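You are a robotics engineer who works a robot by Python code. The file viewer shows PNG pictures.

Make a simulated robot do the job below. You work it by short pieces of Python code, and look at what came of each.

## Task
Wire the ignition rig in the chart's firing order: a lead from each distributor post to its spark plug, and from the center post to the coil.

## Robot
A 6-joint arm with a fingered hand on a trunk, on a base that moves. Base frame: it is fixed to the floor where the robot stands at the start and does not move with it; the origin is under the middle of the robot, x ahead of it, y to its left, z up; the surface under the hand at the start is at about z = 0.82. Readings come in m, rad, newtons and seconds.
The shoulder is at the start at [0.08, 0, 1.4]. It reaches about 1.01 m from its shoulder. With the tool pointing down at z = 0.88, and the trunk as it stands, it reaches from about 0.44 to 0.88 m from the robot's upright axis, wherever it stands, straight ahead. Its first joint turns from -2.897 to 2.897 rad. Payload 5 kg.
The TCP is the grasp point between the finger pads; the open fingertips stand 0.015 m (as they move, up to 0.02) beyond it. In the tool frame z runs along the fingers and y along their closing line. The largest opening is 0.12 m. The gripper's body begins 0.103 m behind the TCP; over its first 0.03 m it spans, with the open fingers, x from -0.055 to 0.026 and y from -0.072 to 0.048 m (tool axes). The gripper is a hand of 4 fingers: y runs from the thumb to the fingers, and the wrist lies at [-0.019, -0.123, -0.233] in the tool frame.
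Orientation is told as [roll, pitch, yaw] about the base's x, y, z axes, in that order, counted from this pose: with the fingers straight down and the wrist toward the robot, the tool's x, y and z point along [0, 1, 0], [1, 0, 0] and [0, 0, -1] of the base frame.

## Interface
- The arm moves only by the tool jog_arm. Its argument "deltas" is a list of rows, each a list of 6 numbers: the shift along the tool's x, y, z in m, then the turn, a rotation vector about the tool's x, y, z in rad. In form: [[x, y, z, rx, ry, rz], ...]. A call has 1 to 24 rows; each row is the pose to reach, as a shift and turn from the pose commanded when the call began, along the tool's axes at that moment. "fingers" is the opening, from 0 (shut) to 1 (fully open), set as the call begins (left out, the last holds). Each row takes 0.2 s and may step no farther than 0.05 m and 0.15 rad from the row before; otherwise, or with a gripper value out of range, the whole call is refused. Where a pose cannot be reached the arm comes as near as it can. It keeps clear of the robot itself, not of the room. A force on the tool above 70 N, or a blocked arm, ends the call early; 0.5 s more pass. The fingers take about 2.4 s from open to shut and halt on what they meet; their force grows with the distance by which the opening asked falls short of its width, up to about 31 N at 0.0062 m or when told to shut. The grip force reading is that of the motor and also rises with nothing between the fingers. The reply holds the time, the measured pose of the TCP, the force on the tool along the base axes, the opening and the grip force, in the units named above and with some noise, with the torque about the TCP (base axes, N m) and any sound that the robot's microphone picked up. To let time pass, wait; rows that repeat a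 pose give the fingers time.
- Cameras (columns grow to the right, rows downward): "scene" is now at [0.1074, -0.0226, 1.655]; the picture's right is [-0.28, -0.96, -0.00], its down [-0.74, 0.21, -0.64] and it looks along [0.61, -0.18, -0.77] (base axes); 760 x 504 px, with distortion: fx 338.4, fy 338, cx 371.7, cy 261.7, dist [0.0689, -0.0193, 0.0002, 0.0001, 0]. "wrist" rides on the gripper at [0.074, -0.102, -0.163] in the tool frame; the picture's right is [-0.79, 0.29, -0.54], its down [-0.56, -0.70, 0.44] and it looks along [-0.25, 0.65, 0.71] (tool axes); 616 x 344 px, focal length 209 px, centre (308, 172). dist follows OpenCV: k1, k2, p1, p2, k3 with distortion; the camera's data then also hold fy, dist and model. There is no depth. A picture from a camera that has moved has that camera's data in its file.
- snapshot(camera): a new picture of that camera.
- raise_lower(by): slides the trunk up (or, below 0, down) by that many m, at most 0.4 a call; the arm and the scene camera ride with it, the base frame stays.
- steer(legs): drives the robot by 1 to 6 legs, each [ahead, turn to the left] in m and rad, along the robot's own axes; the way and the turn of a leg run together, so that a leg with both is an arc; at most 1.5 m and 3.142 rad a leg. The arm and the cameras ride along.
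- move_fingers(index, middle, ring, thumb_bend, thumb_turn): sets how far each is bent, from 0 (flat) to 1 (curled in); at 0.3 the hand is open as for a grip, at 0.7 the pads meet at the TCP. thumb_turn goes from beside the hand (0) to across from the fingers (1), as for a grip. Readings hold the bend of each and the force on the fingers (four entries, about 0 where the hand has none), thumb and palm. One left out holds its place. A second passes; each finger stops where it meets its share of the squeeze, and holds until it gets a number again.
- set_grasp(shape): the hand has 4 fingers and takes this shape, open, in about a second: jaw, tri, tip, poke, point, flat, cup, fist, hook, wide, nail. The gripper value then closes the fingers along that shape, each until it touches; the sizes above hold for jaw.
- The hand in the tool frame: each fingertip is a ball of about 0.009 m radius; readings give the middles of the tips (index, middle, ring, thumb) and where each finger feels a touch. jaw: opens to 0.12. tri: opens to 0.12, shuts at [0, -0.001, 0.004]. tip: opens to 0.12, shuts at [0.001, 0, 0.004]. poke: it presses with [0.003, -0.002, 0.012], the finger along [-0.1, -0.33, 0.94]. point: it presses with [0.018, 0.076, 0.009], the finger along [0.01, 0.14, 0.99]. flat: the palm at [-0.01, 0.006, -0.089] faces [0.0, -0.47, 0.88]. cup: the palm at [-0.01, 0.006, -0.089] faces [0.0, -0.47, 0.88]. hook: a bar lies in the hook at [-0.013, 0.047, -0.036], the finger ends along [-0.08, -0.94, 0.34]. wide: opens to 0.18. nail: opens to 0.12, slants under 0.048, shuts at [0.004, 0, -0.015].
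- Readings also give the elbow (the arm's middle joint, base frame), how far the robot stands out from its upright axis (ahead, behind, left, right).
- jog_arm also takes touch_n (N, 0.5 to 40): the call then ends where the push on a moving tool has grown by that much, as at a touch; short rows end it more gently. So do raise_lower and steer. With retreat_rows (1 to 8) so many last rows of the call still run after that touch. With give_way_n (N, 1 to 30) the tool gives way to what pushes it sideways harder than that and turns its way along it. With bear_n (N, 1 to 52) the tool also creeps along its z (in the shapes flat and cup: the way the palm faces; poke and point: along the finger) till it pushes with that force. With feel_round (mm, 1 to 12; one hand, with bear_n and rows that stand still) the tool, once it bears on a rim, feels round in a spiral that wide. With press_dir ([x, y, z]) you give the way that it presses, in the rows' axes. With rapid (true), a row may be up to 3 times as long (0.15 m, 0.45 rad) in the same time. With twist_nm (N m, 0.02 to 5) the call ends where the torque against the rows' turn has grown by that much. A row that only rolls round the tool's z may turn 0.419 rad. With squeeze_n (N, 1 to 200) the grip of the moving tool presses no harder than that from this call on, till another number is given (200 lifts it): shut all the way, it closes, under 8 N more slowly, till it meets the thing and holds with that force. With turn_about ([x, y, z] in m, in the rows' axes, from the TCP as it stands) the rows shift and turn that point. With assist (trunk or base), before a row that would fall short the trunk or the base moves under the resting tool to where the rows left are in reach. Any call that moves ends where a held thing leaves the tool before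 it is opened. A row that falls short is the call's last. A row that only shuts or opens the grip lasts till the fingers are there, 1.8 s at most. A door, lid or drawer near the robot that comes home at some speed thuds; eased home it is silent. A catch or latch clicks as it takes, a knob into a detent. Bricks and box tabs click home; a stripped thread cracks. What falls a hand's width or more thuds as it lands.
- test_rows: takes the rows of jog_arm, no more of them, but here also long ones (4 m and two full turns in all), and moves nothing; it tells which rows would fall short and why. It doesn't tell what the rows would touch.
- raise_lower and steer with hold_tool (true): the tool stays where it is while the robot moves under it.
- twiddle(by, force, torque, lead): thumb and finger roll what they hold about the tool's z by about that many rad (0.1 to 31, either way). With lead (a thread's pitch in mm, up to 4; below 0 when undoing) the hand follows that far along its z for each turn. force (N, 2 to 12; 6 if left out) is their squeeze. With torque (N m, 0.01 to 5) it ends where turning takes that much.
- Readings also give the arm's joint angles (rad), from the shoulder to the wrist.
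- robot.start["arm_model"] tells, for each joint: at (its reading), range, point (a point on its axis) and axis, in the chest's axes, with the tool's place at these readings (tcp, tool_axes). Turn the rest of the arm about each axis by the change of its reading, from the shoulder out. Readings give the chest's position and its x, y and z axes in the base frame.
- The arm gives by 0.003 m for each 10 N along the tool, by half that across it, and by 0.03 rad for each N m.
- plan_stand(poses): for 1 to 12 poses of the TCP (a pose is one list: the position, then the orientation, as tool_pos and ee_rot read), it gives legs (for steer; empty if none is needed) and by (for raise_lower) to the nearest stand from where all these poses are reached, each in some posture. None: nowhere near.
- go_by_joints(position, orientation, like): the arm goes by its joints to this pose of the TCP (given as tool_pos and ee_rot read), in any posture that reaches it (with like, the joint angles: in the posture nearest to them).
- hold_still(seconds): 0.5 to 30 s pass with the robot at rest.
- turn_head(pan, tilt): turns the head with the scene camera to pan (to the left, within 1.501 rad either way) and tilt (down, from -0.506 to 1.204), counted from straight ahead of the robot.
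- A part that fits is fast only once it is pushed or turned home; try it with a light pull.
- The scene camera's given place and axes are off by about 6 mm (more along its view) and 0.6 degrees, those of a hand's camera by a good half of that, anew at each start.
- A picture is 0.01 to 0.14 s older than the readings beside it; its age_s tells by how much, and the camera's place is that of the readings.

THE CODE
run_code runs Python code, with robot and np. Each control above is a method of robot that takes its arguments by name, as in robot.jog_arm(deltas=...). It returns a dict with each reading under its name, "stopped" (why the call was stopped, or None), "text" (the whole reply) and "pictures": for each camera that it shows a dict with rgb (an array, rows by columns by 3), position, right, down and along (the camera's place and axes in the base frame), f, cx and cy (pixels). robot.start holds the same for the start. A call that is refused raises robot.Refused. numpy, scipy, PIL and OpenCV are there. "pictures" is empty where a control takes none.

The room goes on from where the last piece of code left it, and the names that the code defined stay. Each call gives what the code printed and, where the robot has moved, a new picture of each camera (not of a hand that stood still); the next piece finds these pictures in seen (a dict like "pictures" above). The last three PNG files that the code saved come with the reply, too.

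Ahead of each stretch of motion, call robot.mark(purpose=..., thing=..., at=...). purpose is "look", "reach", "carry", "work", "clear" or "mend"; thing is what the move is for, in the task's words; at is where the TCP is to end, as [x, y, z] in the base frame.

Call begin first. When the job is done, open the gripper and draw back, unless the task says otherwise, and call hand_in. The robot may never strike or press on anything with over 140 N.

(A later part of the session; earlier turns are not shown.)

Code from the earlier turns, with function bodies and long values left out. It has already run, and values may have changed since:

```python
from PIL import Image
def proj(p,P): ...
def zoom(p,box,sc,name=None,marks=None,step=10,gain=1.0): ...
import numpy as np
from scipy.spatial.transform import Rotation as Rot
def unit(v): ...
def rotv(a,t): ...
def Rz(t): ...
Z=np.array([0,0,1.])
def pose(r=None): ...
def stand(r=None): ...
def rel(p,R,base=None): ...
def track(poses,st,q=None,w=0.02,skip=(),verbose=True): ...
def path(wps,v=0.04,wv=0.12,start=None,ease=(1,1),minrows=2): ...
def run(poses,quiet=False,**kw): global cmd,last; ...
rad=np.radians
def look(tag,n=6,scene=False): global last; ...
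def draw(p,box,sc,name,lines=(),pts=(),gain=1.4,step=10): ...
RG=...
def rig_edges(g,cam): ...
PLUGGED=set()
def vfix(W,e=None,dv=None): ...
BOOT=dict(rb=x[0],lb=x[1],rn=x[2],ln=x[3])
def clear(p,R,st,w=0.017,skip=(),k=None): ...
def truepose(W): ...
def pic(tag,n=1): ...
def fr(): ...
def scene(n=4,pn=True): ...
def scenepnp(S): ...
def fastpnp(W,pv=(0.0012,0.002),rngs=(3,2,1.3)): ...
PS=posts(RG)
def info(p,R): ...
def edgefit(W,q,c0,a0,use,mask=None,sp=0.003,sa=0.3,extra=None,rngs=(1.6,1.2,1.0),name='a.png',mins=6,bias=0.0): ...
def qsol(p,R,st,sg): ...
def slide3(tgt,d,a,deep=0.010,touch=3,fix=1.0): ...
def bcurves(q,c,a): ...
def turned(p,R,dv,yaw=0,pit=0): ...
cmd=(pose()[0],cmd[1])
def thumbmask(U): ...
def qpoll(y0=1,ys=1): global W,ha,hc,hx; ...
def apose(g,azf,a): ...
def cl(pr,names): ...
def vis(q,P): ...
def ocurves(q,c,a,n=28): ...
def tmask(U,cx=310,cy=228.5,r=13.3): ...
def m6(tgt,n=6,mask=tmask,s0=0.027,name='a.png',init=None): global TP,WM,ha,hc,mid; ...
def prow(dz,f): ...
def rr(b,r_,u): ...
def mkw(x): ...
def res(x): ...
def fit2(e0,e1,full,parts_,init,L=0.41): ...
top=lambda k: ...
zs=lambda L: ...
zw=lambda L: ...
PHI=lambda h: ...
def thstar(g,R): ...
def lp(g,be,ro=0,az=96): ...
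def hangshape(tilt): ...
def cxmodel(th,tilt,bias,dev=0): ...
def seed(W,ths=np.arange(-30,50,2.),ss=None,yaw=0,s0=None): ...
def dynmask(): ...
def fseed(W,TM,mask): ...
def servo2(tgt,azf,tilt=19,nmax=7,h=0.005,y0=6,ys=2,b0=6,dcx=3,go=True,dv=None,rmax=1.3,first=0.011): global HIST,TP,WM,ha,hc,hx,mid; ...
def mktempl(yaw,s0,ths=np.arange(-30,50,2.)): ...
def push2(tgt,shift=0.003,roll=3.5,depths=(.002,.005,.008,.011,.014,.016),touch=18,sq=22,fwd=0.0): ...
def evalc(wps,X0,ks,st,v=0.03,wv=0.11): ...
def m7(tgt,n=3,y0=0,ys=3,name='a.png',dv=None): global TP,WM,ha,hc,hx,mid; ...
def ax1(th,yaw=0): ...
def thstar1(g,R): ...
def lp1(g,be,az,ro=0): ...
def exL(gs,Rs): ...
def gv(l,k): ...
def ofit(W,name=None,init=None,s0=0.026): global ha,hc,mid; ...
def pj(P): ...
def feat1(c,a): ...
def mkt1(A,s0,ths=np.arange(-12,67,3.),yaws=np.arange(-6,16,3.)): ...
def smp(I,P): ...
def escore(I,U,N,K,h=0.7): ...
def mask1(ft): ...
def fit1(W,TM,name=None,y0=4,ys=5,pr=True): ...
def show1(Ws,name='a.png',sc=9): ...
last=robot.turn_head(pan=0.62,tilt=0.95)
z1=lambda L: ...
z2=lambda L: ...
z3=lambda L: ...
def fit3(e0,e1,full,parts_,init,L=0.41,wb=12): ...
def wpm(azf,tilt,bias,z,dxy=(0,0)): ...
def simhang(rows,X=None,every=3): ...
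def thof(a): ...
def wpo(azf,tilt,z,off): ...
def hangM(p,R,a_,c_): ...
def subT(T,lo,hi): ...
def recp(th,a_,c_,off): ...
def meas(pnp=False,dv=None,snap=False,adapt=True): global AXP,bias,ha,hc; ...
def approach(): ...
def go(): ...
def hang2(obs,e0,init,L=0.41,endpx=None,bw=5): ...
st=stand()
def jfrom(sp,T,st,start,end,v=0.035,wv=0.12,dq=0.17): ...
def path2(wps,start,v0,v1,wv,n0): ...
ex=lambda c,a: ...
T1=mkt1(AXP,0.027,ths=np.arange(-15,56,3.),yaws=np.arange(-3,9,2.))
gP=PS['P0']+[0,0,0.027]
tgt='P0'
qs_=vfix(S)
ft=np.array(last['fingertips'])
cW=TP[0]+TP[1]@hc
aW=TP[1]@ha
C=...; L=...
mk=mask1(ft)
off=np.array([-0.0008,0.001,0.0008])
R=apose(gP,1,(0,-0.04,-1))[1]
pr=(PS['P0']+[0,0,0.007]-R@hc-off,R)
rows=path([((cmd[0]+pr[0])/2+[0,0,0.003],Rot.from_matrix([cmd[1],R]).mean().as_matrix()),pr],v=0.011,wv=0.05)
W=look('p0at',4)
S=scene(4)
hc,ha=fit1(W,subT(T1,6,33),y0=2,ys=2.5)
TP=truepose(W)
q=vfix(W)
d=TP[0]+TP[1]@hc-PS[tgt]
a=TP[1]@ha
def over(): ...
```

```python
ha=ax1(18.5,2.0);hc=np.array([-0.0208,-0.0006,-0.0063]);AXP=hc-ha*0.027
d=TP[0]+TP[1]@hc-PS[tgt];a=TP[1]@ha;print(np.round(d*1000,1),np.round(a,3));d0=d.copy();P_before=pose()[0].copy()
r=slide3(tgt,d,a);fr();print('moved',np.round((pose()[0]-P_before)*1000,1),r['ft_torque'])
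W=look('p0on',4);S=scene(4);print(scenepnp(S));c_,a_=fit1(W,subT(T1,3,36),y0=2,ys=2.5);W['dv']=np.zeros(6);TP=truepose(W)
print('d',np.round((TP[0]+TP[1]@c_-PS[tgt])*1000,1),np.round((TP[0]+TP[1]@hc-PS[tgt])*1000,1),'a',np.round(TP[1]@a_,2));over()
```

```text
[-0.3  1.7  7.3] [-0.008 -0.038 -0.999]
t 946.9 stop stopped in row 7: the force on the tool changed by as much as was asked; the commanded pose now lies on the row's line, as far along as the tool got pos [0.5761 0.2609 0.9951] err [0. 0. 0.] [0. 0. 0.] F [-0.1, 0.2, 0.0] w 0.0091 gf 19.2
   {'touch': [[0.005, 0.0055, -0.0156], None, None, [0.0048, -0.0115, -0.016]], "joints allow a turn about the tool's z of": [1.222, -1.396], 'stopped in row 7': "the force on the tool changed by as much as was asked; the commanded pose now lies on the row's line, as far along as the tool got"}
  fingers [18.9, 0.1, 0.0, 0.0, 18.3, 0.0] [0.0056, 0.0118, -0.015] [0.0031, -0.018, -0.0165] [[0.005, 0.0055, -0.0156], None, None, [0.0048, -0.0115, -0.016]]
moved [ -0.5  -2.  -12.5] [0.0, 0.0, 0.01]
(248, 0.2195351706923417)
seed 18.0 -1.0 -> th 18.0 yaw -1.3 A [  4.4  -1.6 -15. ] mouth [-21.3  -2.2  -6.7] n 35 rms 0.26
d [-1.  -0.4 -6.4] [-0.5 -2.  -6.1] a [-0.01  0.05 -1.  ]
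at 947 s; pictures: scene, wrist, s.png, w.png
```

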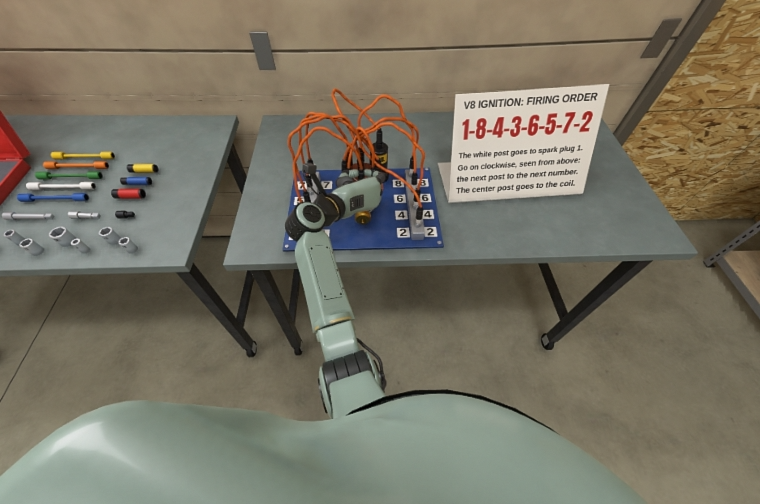

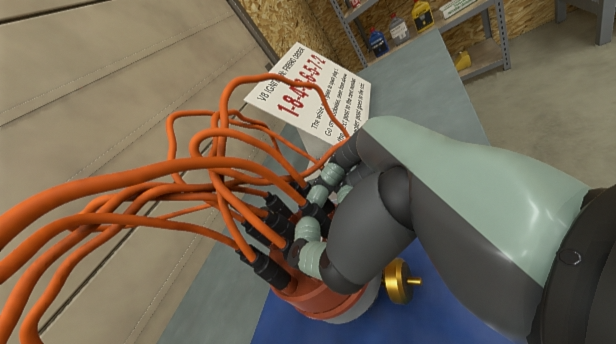

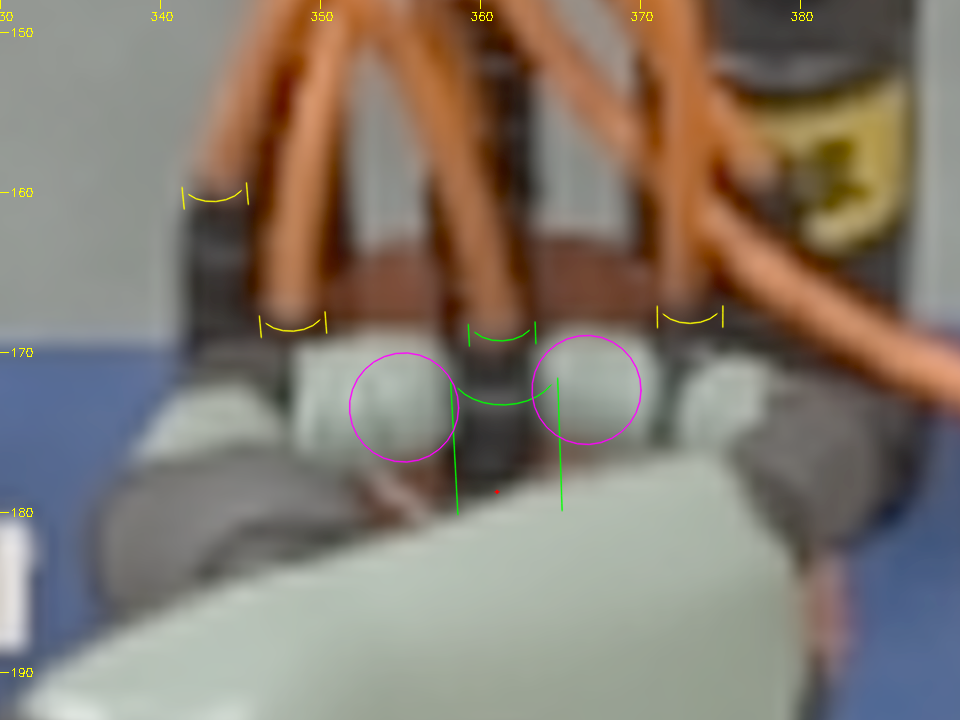

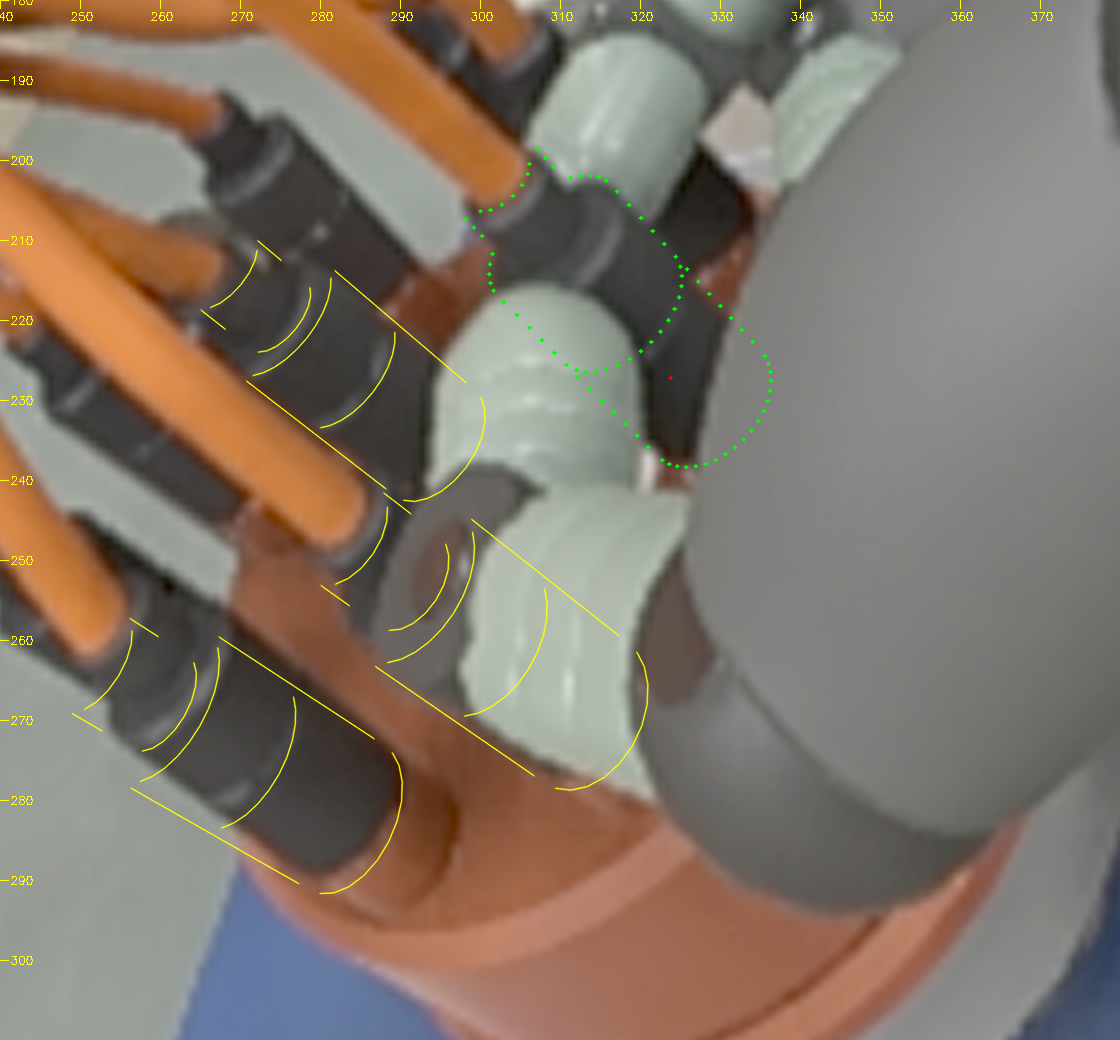

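```python
r=push2('P0',sq=22,fwd=0.0);print(r['ft_torque'])
W=look('p0post',4);S=scene(4);print(scenepnp(S));c_,a_=fit1(W,subT(T1,3,36),y0=2,ys=3);W['dv']=np.zeros(6);TP=truepose(W)
print('d',np.round((TP[0]+TP[1]@c_-PS[tgt])*1000,1),np.round((TP[0]+TP[1]@hc-PS[tgt])*1000,1),'a',np.round(TP[1]@a_,2));over()
```

```text
t 948.4 stop None pos [0.5748 0.2627 0.9886] err [-1.3 -0.6  9.4] [-0.002 -0.008  0.001] F [-2.9, 0.9, 15.0] w 0.0094 gf 22.3
   {'touch': [[0.0082, 0.0064, -0.0154], None, None, [0.0062, -0.0104, -0.0166]], "joints allow a turn about the tool's z of": [1.222, -1.396]}
  fingers [26.4, 0.0, 0.1, 0.0, 20.8, 0.0] [0.0095, 0.0106, -0.0149] [0.0033, -0.0169, -0.0168] [[0.0082, 0.0064, -0.0154], None, None, [0.0062, -0.0104, -0.0166]]
HEARD []
[-0.14, 0.13, -0.08]
(262, 0.2013082531680885)
seed 15.0 1.0 -> th 16.9 yaw 2.1 A [  6.   -1.3 -15.1] mouth [-19.8  -0.3  -7.2] n 37 rms 0.36
d [ -3.9   2.3 -11.2] [ -3.4   2.6 -12.5] a [-0.02 -0.06 -1.  ]
at 948 s; pictures: scene, wrist, s.png, w.png
```

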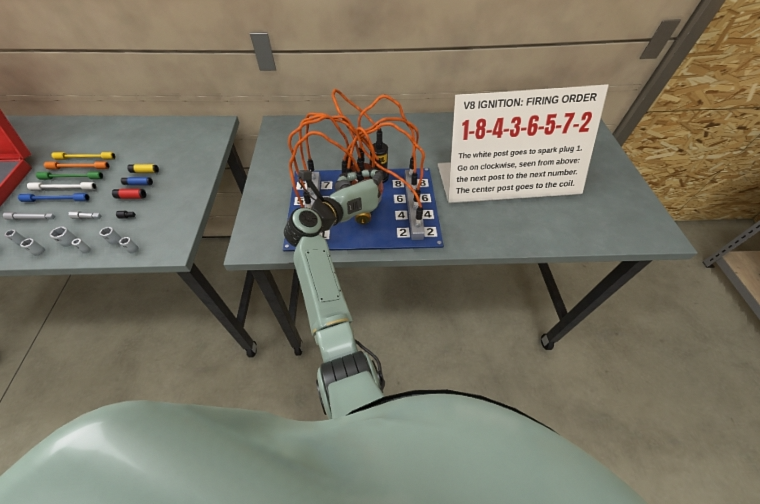

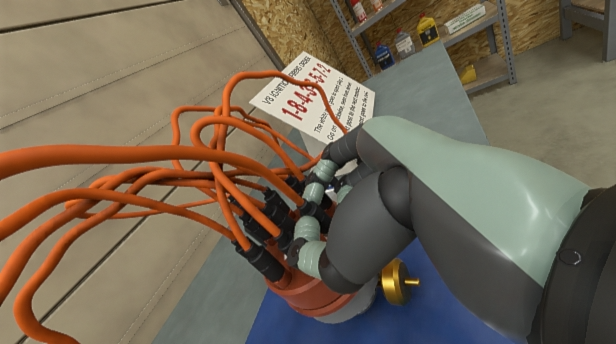

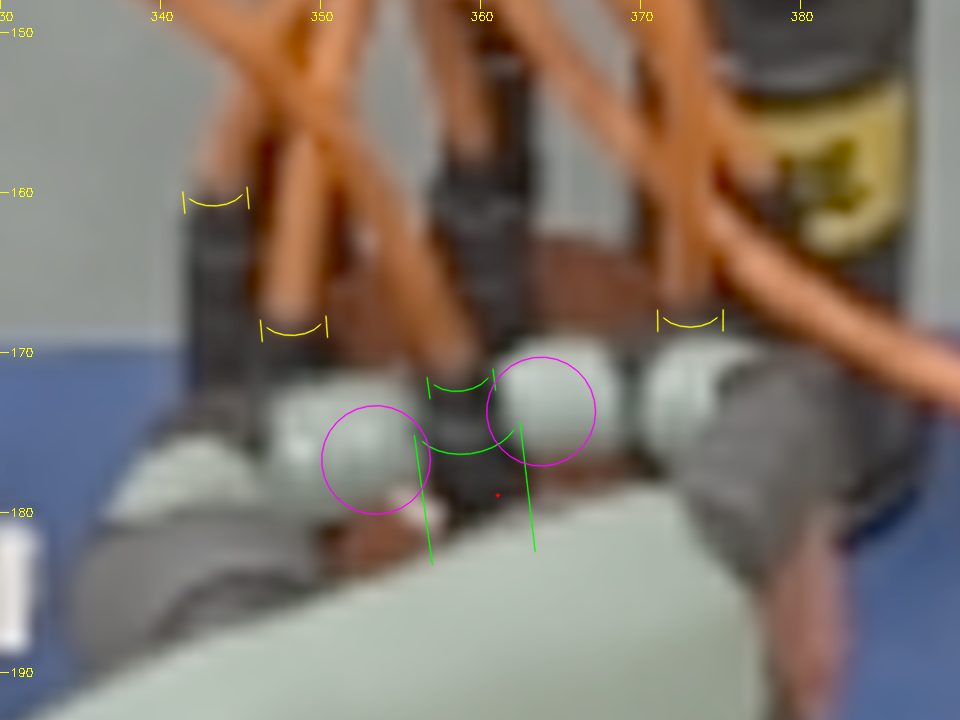

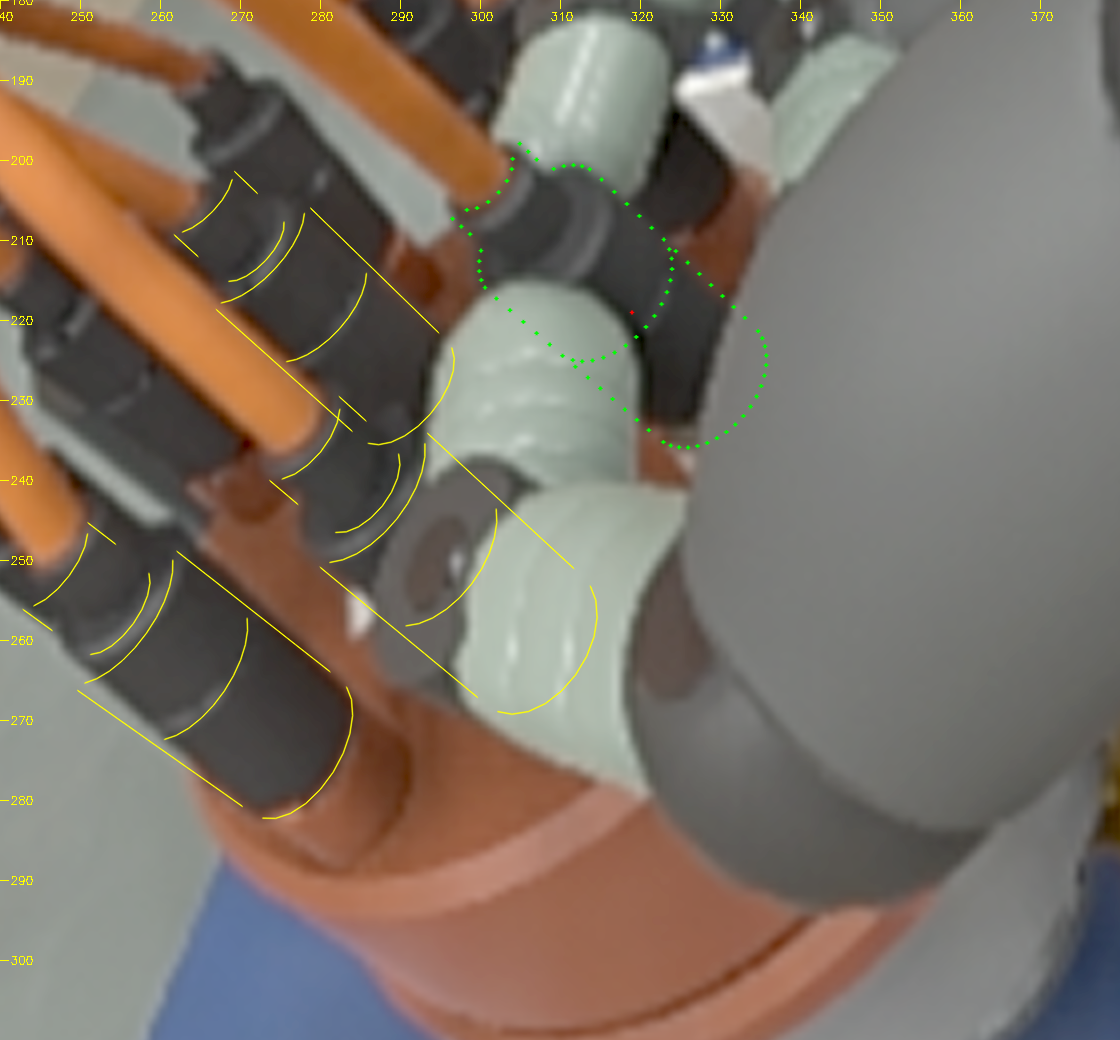

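```python
print(BOOT)
p0,Rk=cmd;g0=p0+Rk@AXP;yh=-unit(Rk[:,1]*[1,1,0]);axr=np.cross(Z,yh);rows=[]
for f,up in((0.15,0.003),(0.45,0.0055),(0.8,0.0065),(1,0.0065)):
    Rn=Rz(rad(-6.5)*f)@rotv(axr,rad(-2.5)*f)@Rk;rows.append((g0+np.array([0.0022,-0.003,0])*f+[0,0,up]-Rn@AXP,Rn))
rows+=[rows[-1]]*2
robot.mark(purpose="mend",thing="stand the cocked boot upright on the white post",at=list(map(float,rows[-1][0])))
r=run(rows);fr();print(r['ft_torque'],info(*pose()))
W=look('p0up',4);S=scene(4);print(scenepnp(S));c_,a_=fit1(W,subT(T1,3,39),y0=2,ys=3);W['dv']=np.zeros(6);TP=truepose(W)
print('d',np.round((TP[0]+TP[1]@c_-PS[tgt])*1000,1),'pinch',np.round((TP[0]+TP[1]@(c_-a_*0.027)-PS[tgt])*1000,1),'a',np.round(TP[1]@a_,2));over()
```

```text
{'rb': np.float64(0.008718879499080399), 'lb': np.float64(0.0322252662199619), 'rn': np.float64(0.005381422176993495), 'ln': np.float64(0.01011969731544572)}
t 949.8 stop None pos [0.577  0.2603 0.9883] err [-1.1  1.   2.7] [-0.003 -0.004  0.006] F [-4.2, 1.7, 6.1] w 0.0094 gf 22.1
   {'mean force': [-4.02, 2.41, 5.55], 'touch': [[0.0078, 0.0059, -0.0159], None, None, [0.0061, -0.0131, -0.0148]], "joints allow a turn about the tool's z of": [1.222, -1.571]}
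  fingers [21.1, 0.0, 0.0, 0.0, 25.3, 0.0] [0.0092, 0.0117, -0.0147] [0.0046, -0.017, -0.017] [[0.0078, 0.0059, -0.0159], None, None, [0.0061, -0.0131, -0.0148]]
[0.02, 0.06, 0.13] boot azm -88 tilt 1 | fingers az -6 down 18
(262, 0.20578939966630716)
seed 15.0 1.0 -> th 17.7 yaw 2.7 A [  6.2  -1.  -15. ] mouth [-19.5   0.2  -6.8] n 41 rms 0.35
d [ -0.5   0.4 -12.1] pinch [-0.2  1.3 14.9] a [-0.01 -0.03 -1.  ]
at 950 s; pictures: scene, wrist, s.png, w.png
```

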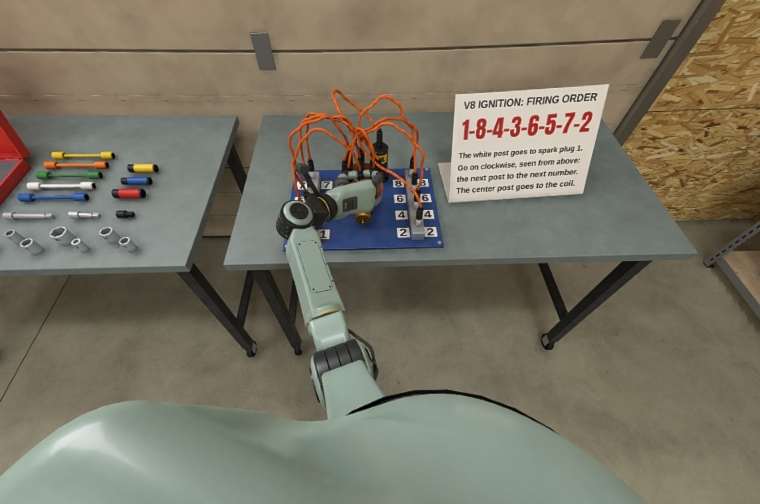

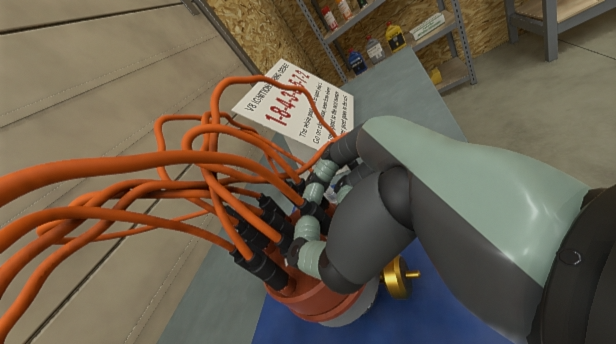

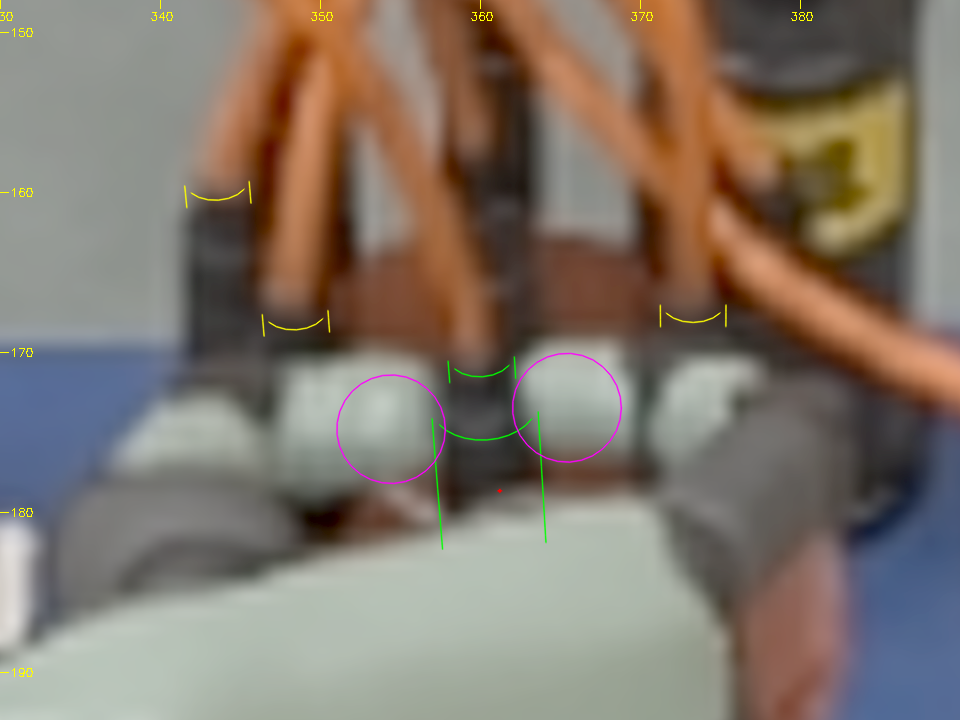

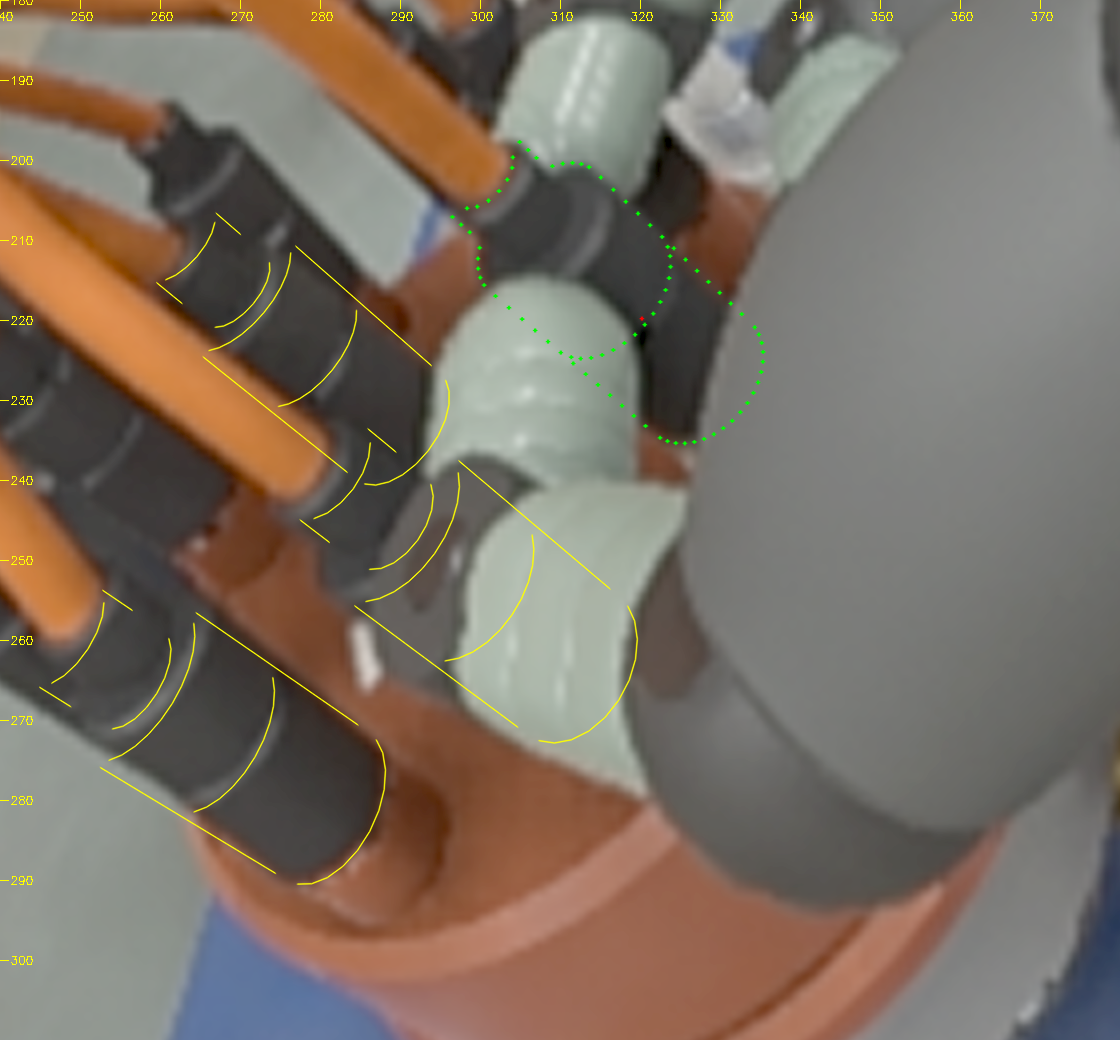

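```python
AXP=np.array([0.0058,-0.0012,-0.015]);p0,Rk=cmd;g0=p0+Rk@AXP;rows=[]
for f,dn in((0.5,0.0005),(1,0.002),(1,0.0045),(1,0.007),(1,0.0095),(1,0.0115)):
    Rn=Rz(rad(3.5)*f)@Rk;rows.append((g0+np.array([-0.0004,-0.0004,0])*f+[0.0006*dn/0.0115,0,-dn]-Rn@AXP,Rn))
robot.mark(purpose="work",thing="push the boot home on the white post",at=list(map(float,rows[-1][0])))
r=run(rows,touch_n=17);fr();print(r['ft_torque'],info(*pose()),'HEARD',r.get('heard'))
W=look('p0post2',4);S=scene(4);print(scenepnp(S));c_,a_=fit1(W,subT(T1,3,39),y0=2,ys=3);W['dv']=np.zeros(6);TP=truepose(W)
print('d',np.round((TP[0]+TP[1]@c_-PS[tgt])*1000,1),'pinch',np.round((TP[0]+TP[1]@(c_-a_*0.027)-PS[tgt])*1000,1),'a',np.round(TP[1]@a_,2));over()
```

```text
t 951.3 stop None pos [0.5764 0.2596 0.9836] err [-2.  -0.1  9.5] [-0.004 -0.009 -0.003] F [-5.1, -0.4, 15.9] w 0.0088 gf 21.9
   {'touch': [[0.0084, 0.0061, -0.0156], None, None, [0.007, -0.0112, -0.016]], "joints allow a turn about the tool's z of": [1.222, -1.571], 'heard': 'snap'}
  fingers [28.3, 0.0, 0.1, 0.0, 22.3, 0.1] [0.0094, 0.0111, -0.0149] [0.007, -0.0171, -0.0167] [[0.0084, 0.0061, -0.0156], None, None, [0.007, -0.0112, -0.016]]
[-0.05, 0.11, -0.08] boot azm -74 tilt 1 | fingers az -3 down 18 HEARD snap
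(256, 0.20840829890735107)
seed 18.0 1.0 -> th 18.9 yaw 3.0 A [  5.7  -1.4 -14.9] mouth [-19.8   0.   -6.1] n 30 rms 0.28
d [  0.5  -1.4 -16.8] pinch [ 0.1 -0.3 10.2] a [ 0.02 -0.04 -1.  ]
at 951 s; pictures: scene, wrist, s.png, w.png
```

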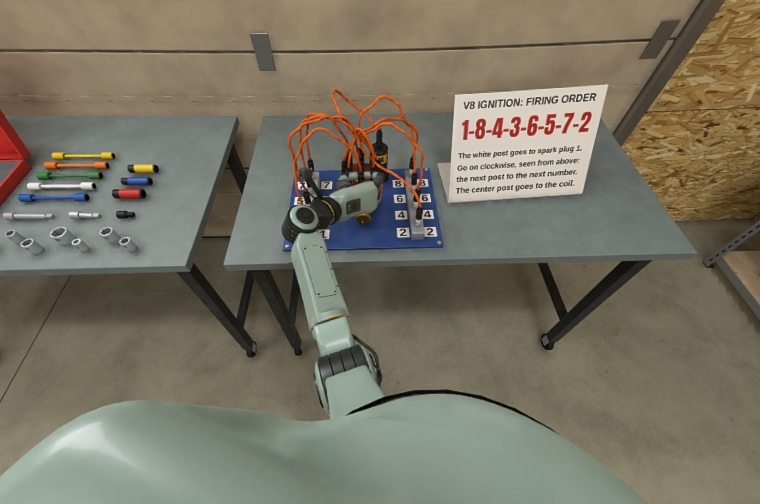

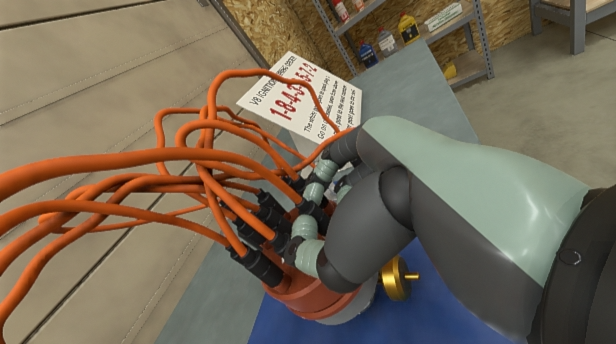

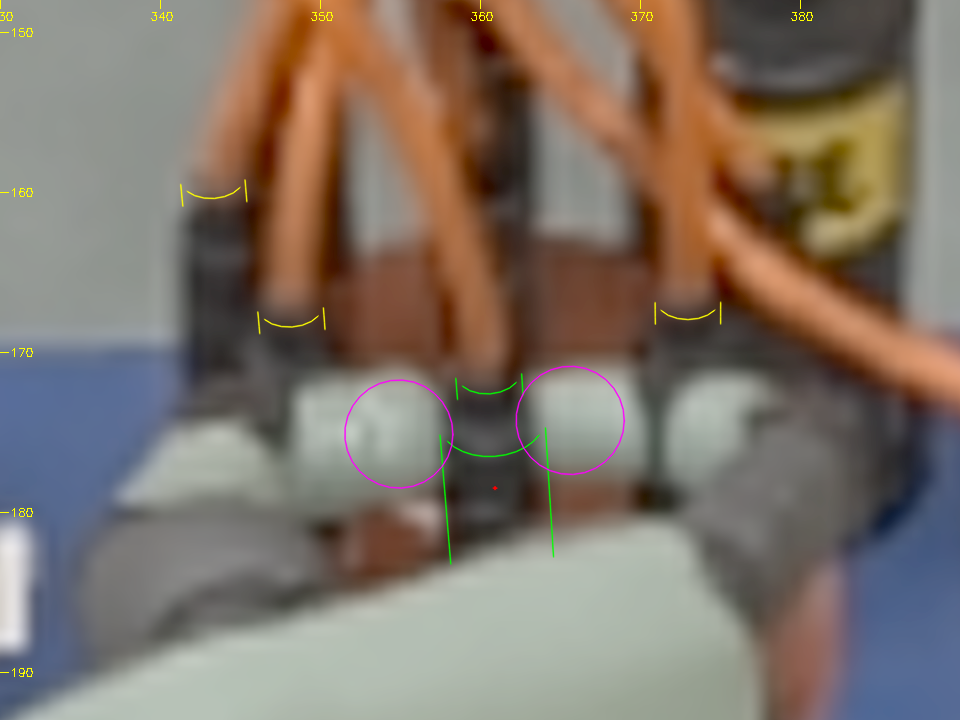

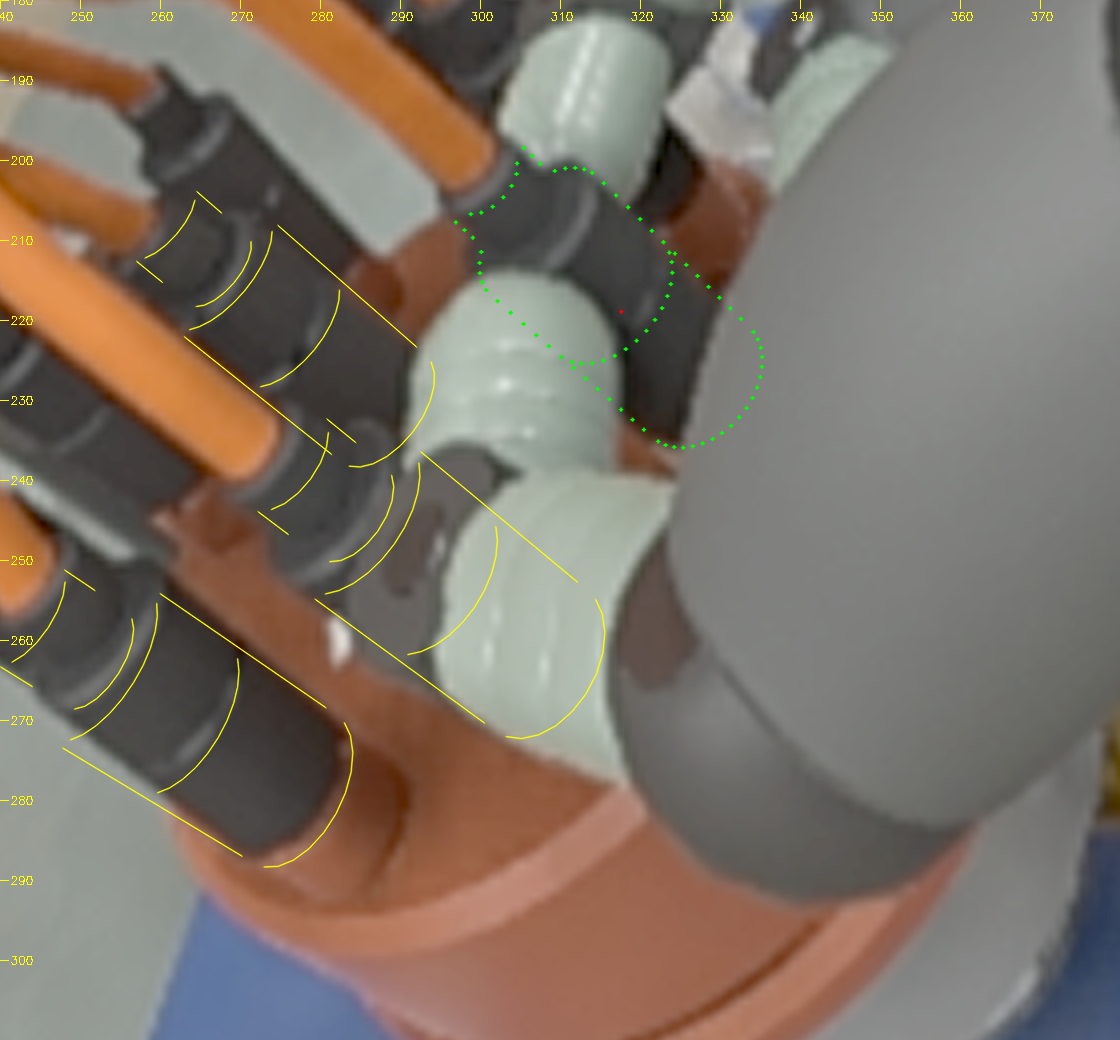

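```python
PLUGGED.add('P0');p0,Rk=cmd;fh=unit(Rk[:,2]*[1,1,0]);rh=np.cross(fh,Z);pu=p0+[0,0,0.008]-fh*0.002
r1=[(p0+[0,0,0.004]-fh*0.001,Rk),(pu,Rk),(pu-fh*0.0005,Rk)]+[(pu-fh*b+Z*u,Rk) for b,u in((0.003,0),(0.009,0.001),(0.019,0.002),(0.032,0.004),(0.045,0.006))]
END=turned(pu,Rk,rr(0.20,0.07,0.045),12,0)
r2=path([turned(pu,Rk,rr(0.11,0.015,0.02),4),END],start=r1[-1],v=0.035,wv=0.1,ease=(0,1))
track(r1,st,w=0.017);track(r2,st,w=0.06,q=qsol(*r1[-1],st,1));print(END[0]);print(robot.test_rows(deltas=[rel(p,R,cmd) for p,R in r1+r2])['text'])
```

```text
rows 8 joint margin 0.62 (7, 1) max dq 0.05 end q [-1.    0.35  0.    1.53  2.01  1.2  -0.65] 
 clear [(-0.0036, 'rig', 'ttip', 0), (0.0116, 'cab_g', 'thumb', 1), (0.0136, 'cab_h', 'index', 1), (0.0418, 'cab_f', 'thumb', 1), (0.043, 'cab_a', 'ttip', 1), (0.0463, 'cab_e', 'index', 1)]
rows 6 joint margin 0.18 (5, 1) max dq 0.16 end q [-0.86 -0.09  0.    2.22  2.33  1.07 -1.07] 
 clear [(0.07, 'rig', 'ttip', 0), (0.0705, 'cab_h', 'index', 0), (0.0813, 'cab_g', 'ttip', 0), (0.1122, 'cab_f', 'ttip', 0), (0.1162, 'cab_e', 'itip', 0), (0.1188, 'cab_a', 'ttip', 0)]
[0.3737 0.2016 1.0271]
every row is in reach
fingertips at the last pose, as now bent (base frame): [[0.366, 0.187, 1.04], [0.306, 0.192, 1.038], [0.291, 0.192, 1.02], [0.358, 0.215, 1.039]]
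at 951 s; pictures: scene, wrist
```

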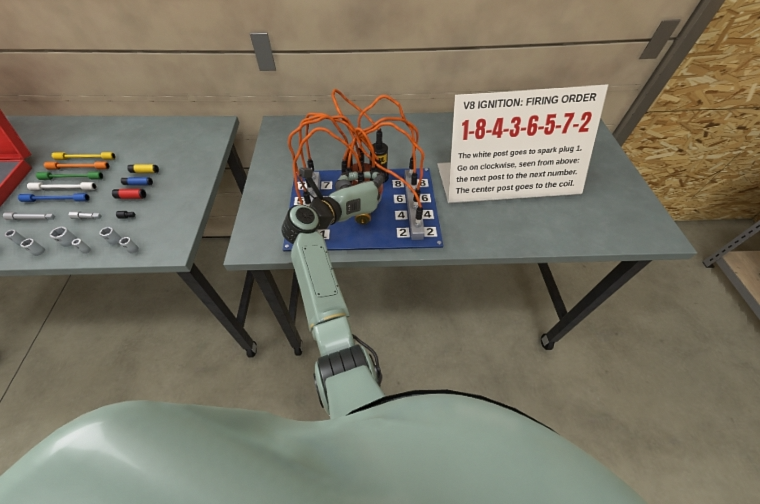

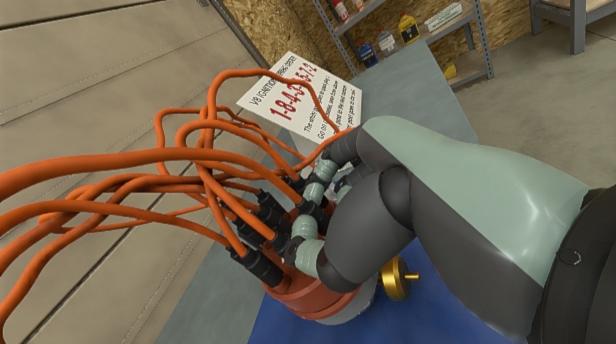

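```python
robot.mark(purpose="clear",thing="boot on the white post",at=list(map(float,END[0])))
r=run(r1,fingers=0.155);fr();Wr=pic('relP0')
if not r['stopped']:
    r=run(r2,fingers=1.0)
W=look('final',6);S=scene(8);print(scenepnp(S));W['dv']=np.zeros(6);print(fastpnp(W,rngs=(4,3,2,1.3)))
Image.fromarray(W['rgb']).resize((1232,688),Image.LANCZOS).save('w.png');zoom(S,(275,75,445,255),5.5,'s.png',gain=1.3);Image.fromarray(Wr['rgb']).resize((1232,688),Image.LANCZOS).save('r.png')
```

```text
t 953.3 stop None pos [0.5336 0.262  0.9885] err [2.2 0.2 0.4] [-0.     0.001  0.   ] F [0.8, 0.0, -0.1] w 0.0191 gf 0.1
   {"joints allow a turn about the tool's z of": [1.222, -1.571]}
  fingers [0.0, 0.1, 0.0, 0.0, 0.1, 0.0] [0.0039, 0.0178, -0.0149] [0.0029, -0.0194, -0.0174] None
t 955.0 stop None pos [0.3748 0.201  1.0273] err [ 1.1 -0.6  0.2] [ 0.004 -0.     0.002] F [0.7, 0.1, -0.6] w 0.11 gf 0.0
   {"joints allow a turn about the tool's z of": [0.873, -4.363]}
(290, 0.17050801552805617)
(49, 0.17392387093815337)
at 955 s; pictures: scene, wrist, w.png, s.png, r.png
```

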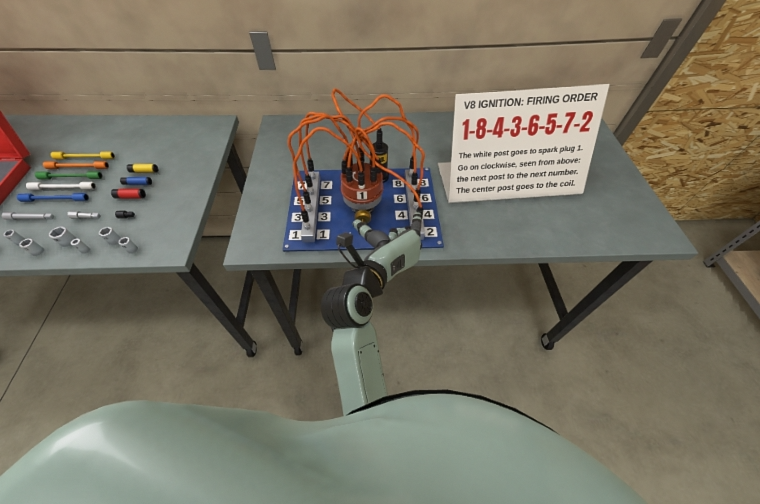

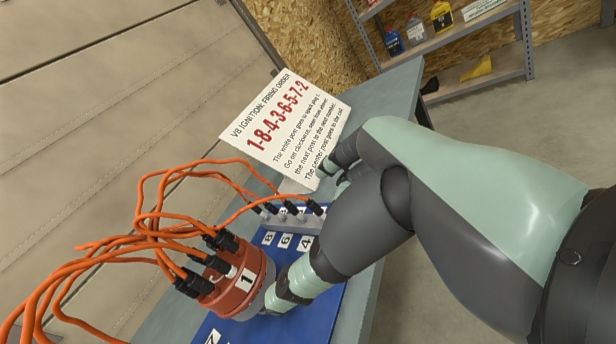

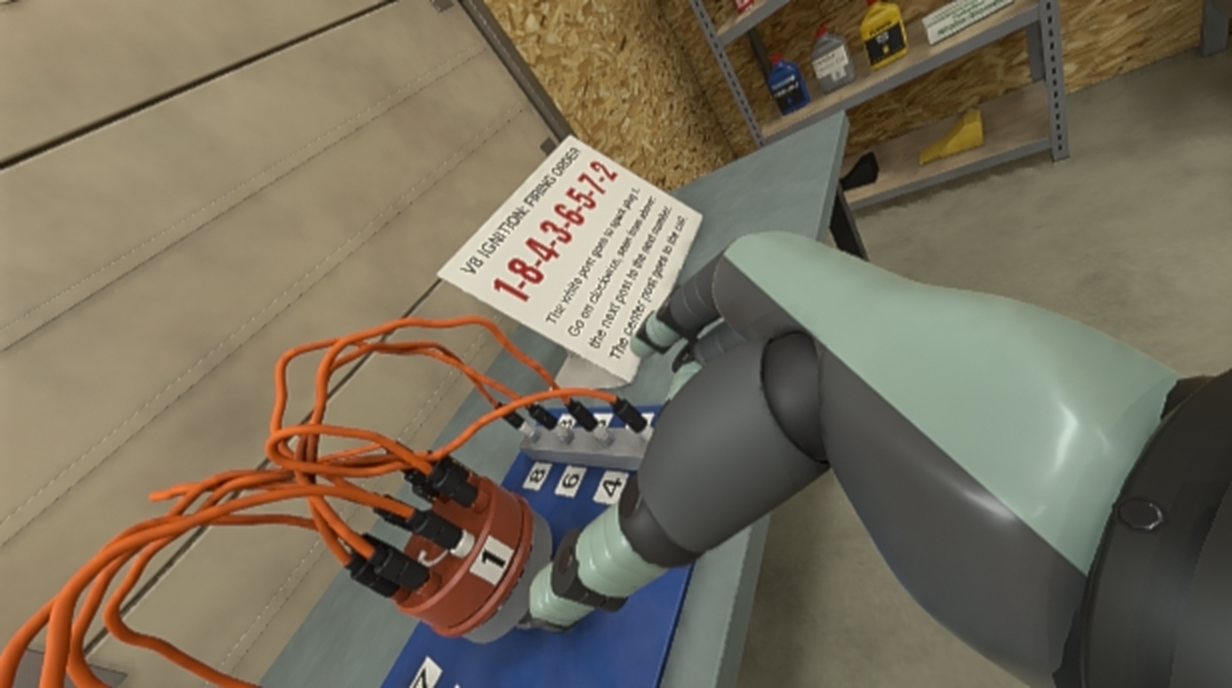

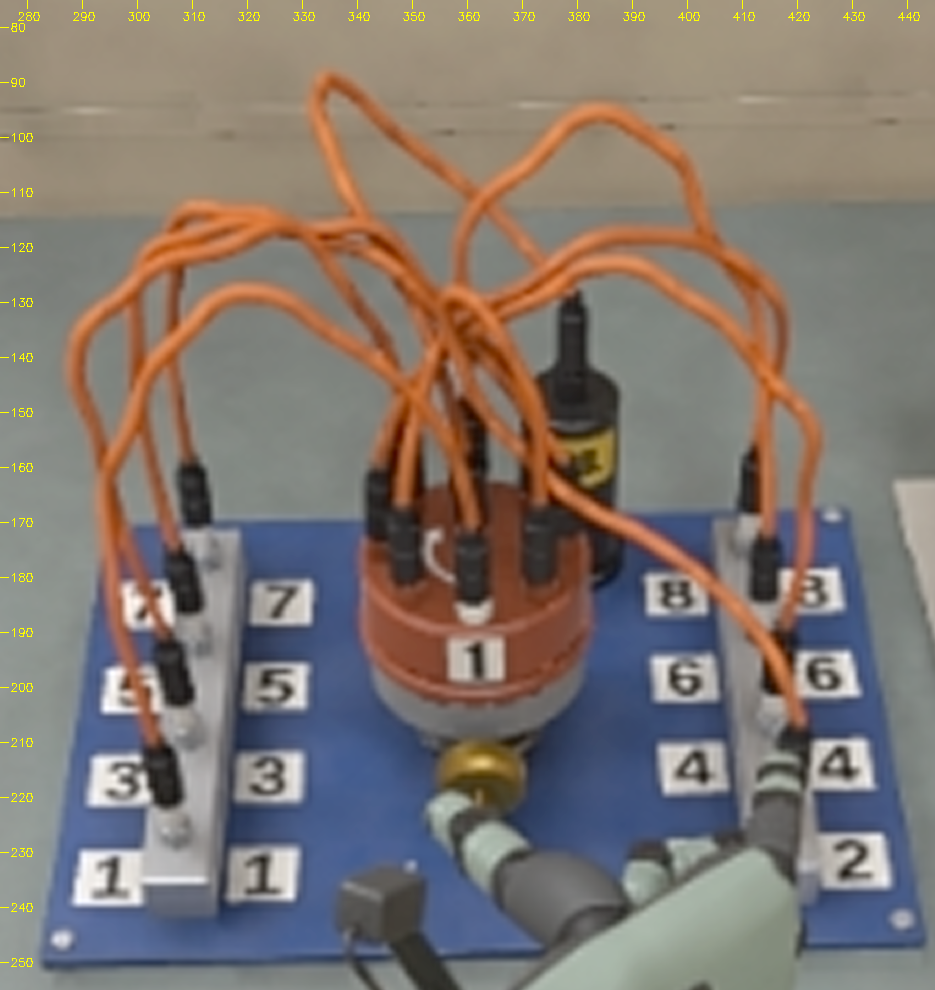

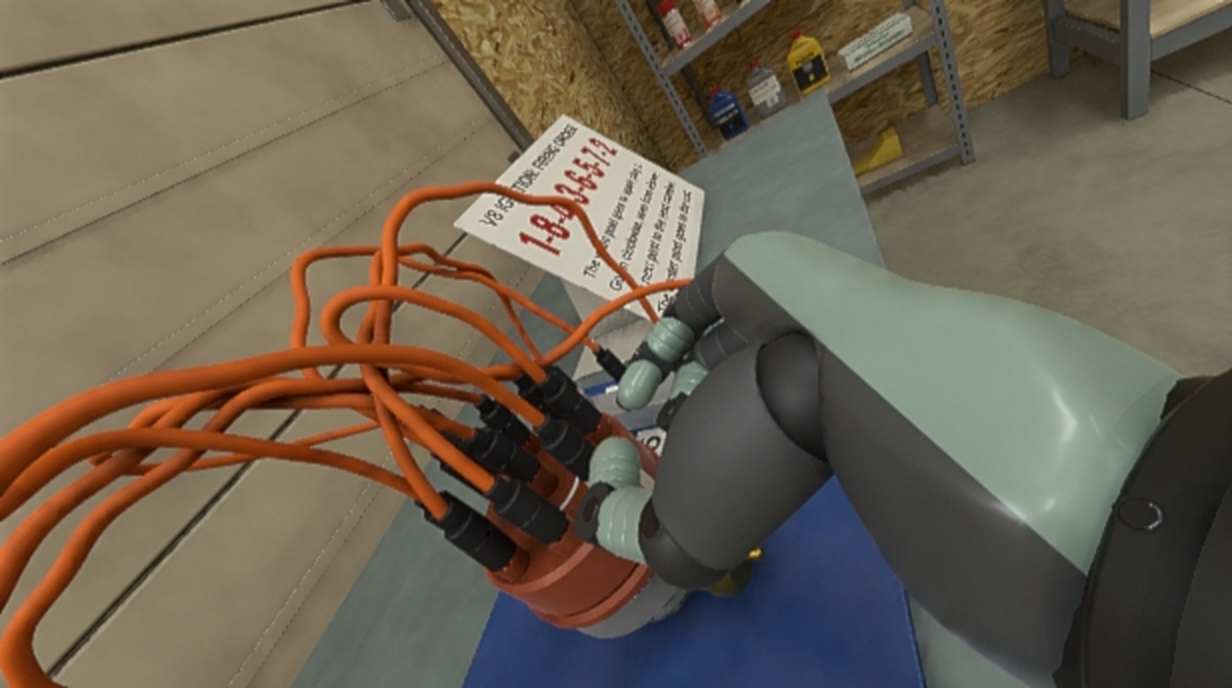

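```python
qs_=vfix(S);q=vfix(W)
def ol(qq,keys,names): 
    L=[]
    for k in keys:
        C=bcurves(qq,PS[k]-[0,0,0.0155],-Z);L+=[(proj(qq,C[n]),(0,255,0)) for n in names]
    return L
draw(S,(292,120,432,232),9,'s.png',lines=ol(qs_,PS,('ntop','mouth')),gain=1.7)
draw(W,(165,190,335,305),8,'w.png',lines=ol(q,['P0','P1','P2','P7','P6','C','S2','S4','S6','S8'],('ntop','mouth','shoulder')),gain=1.8)
Wr['dv']=np.zeros(6);draw(Wr,(200,160,330,295),8,'r.png',lines=ol(vfix(Wr),['P0','P1','P2','P7','P5','P4','C'],('ntop','mouth','shoulder')),gain=1.8)
for k in('P0','P1','P7'):
    c,a=edgefit(W,q,PS[k]-[0,0,0.0155],-Z,['bodyL','bodyR','shoulder','seam','mouth'],sp=0.002,sa=0.03,name=None,extra=lambda c,a,k=k:(c[:2]-PS[k][:2])/0.0005);print(k,np.round((c-PS[k])*1000,1))
print(clear(*pose(),stand(),0.12)[:4])
```

```text
mouth [565.  262.9 968.1] axis [ 0.062  0.005 -0.998] sd [0.8 0.1 0.5] [0.6 0.7] {'bodyL': (17, 0.06), 'bodyR': (18, 0.07), 'shoulder': (10, 0.03), 'seam': (10, -0.1), 'mouth': (11, 0.14)}
P0 [  0.4  -0.3 -14.9]
mouth [577.9 295.6 968.1] axis [-0.042  0.026 -0.999] sd [0.7 0.1 0.4] [0.7 0.9] {'bodyL': (1, 0.59), 'bodyR': (18, -0.03), 'shoulder': (10, 0.07), 'seam': (10, 0.03), 'mouth': (10, -0.16)}
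P1 [ -0.1  -0.3 -14.8]
mouth [578.2 230.4 967.9] axis [-0.005  0.004 -1.   ] sd [0.6 0.2 0.4] [0.7 0.8] {'bodyL': (9, 0.1), 'bodyR': (7, 0.04), 'shoulder': (8, -0.01), 'seam': (10, 0.08), 'mouth': (11, -0.03)}
P7 [  0.   -0.3 -15. ]
[(0.1502, 'cab_h', 'itip'), (0.1576, 'rig', 'itip'), (0.1964, 'table', 'curl'), (0.1972, 'cab_f', 'index')]
at 955 s; pictures: s.png, w.png, r.png
```

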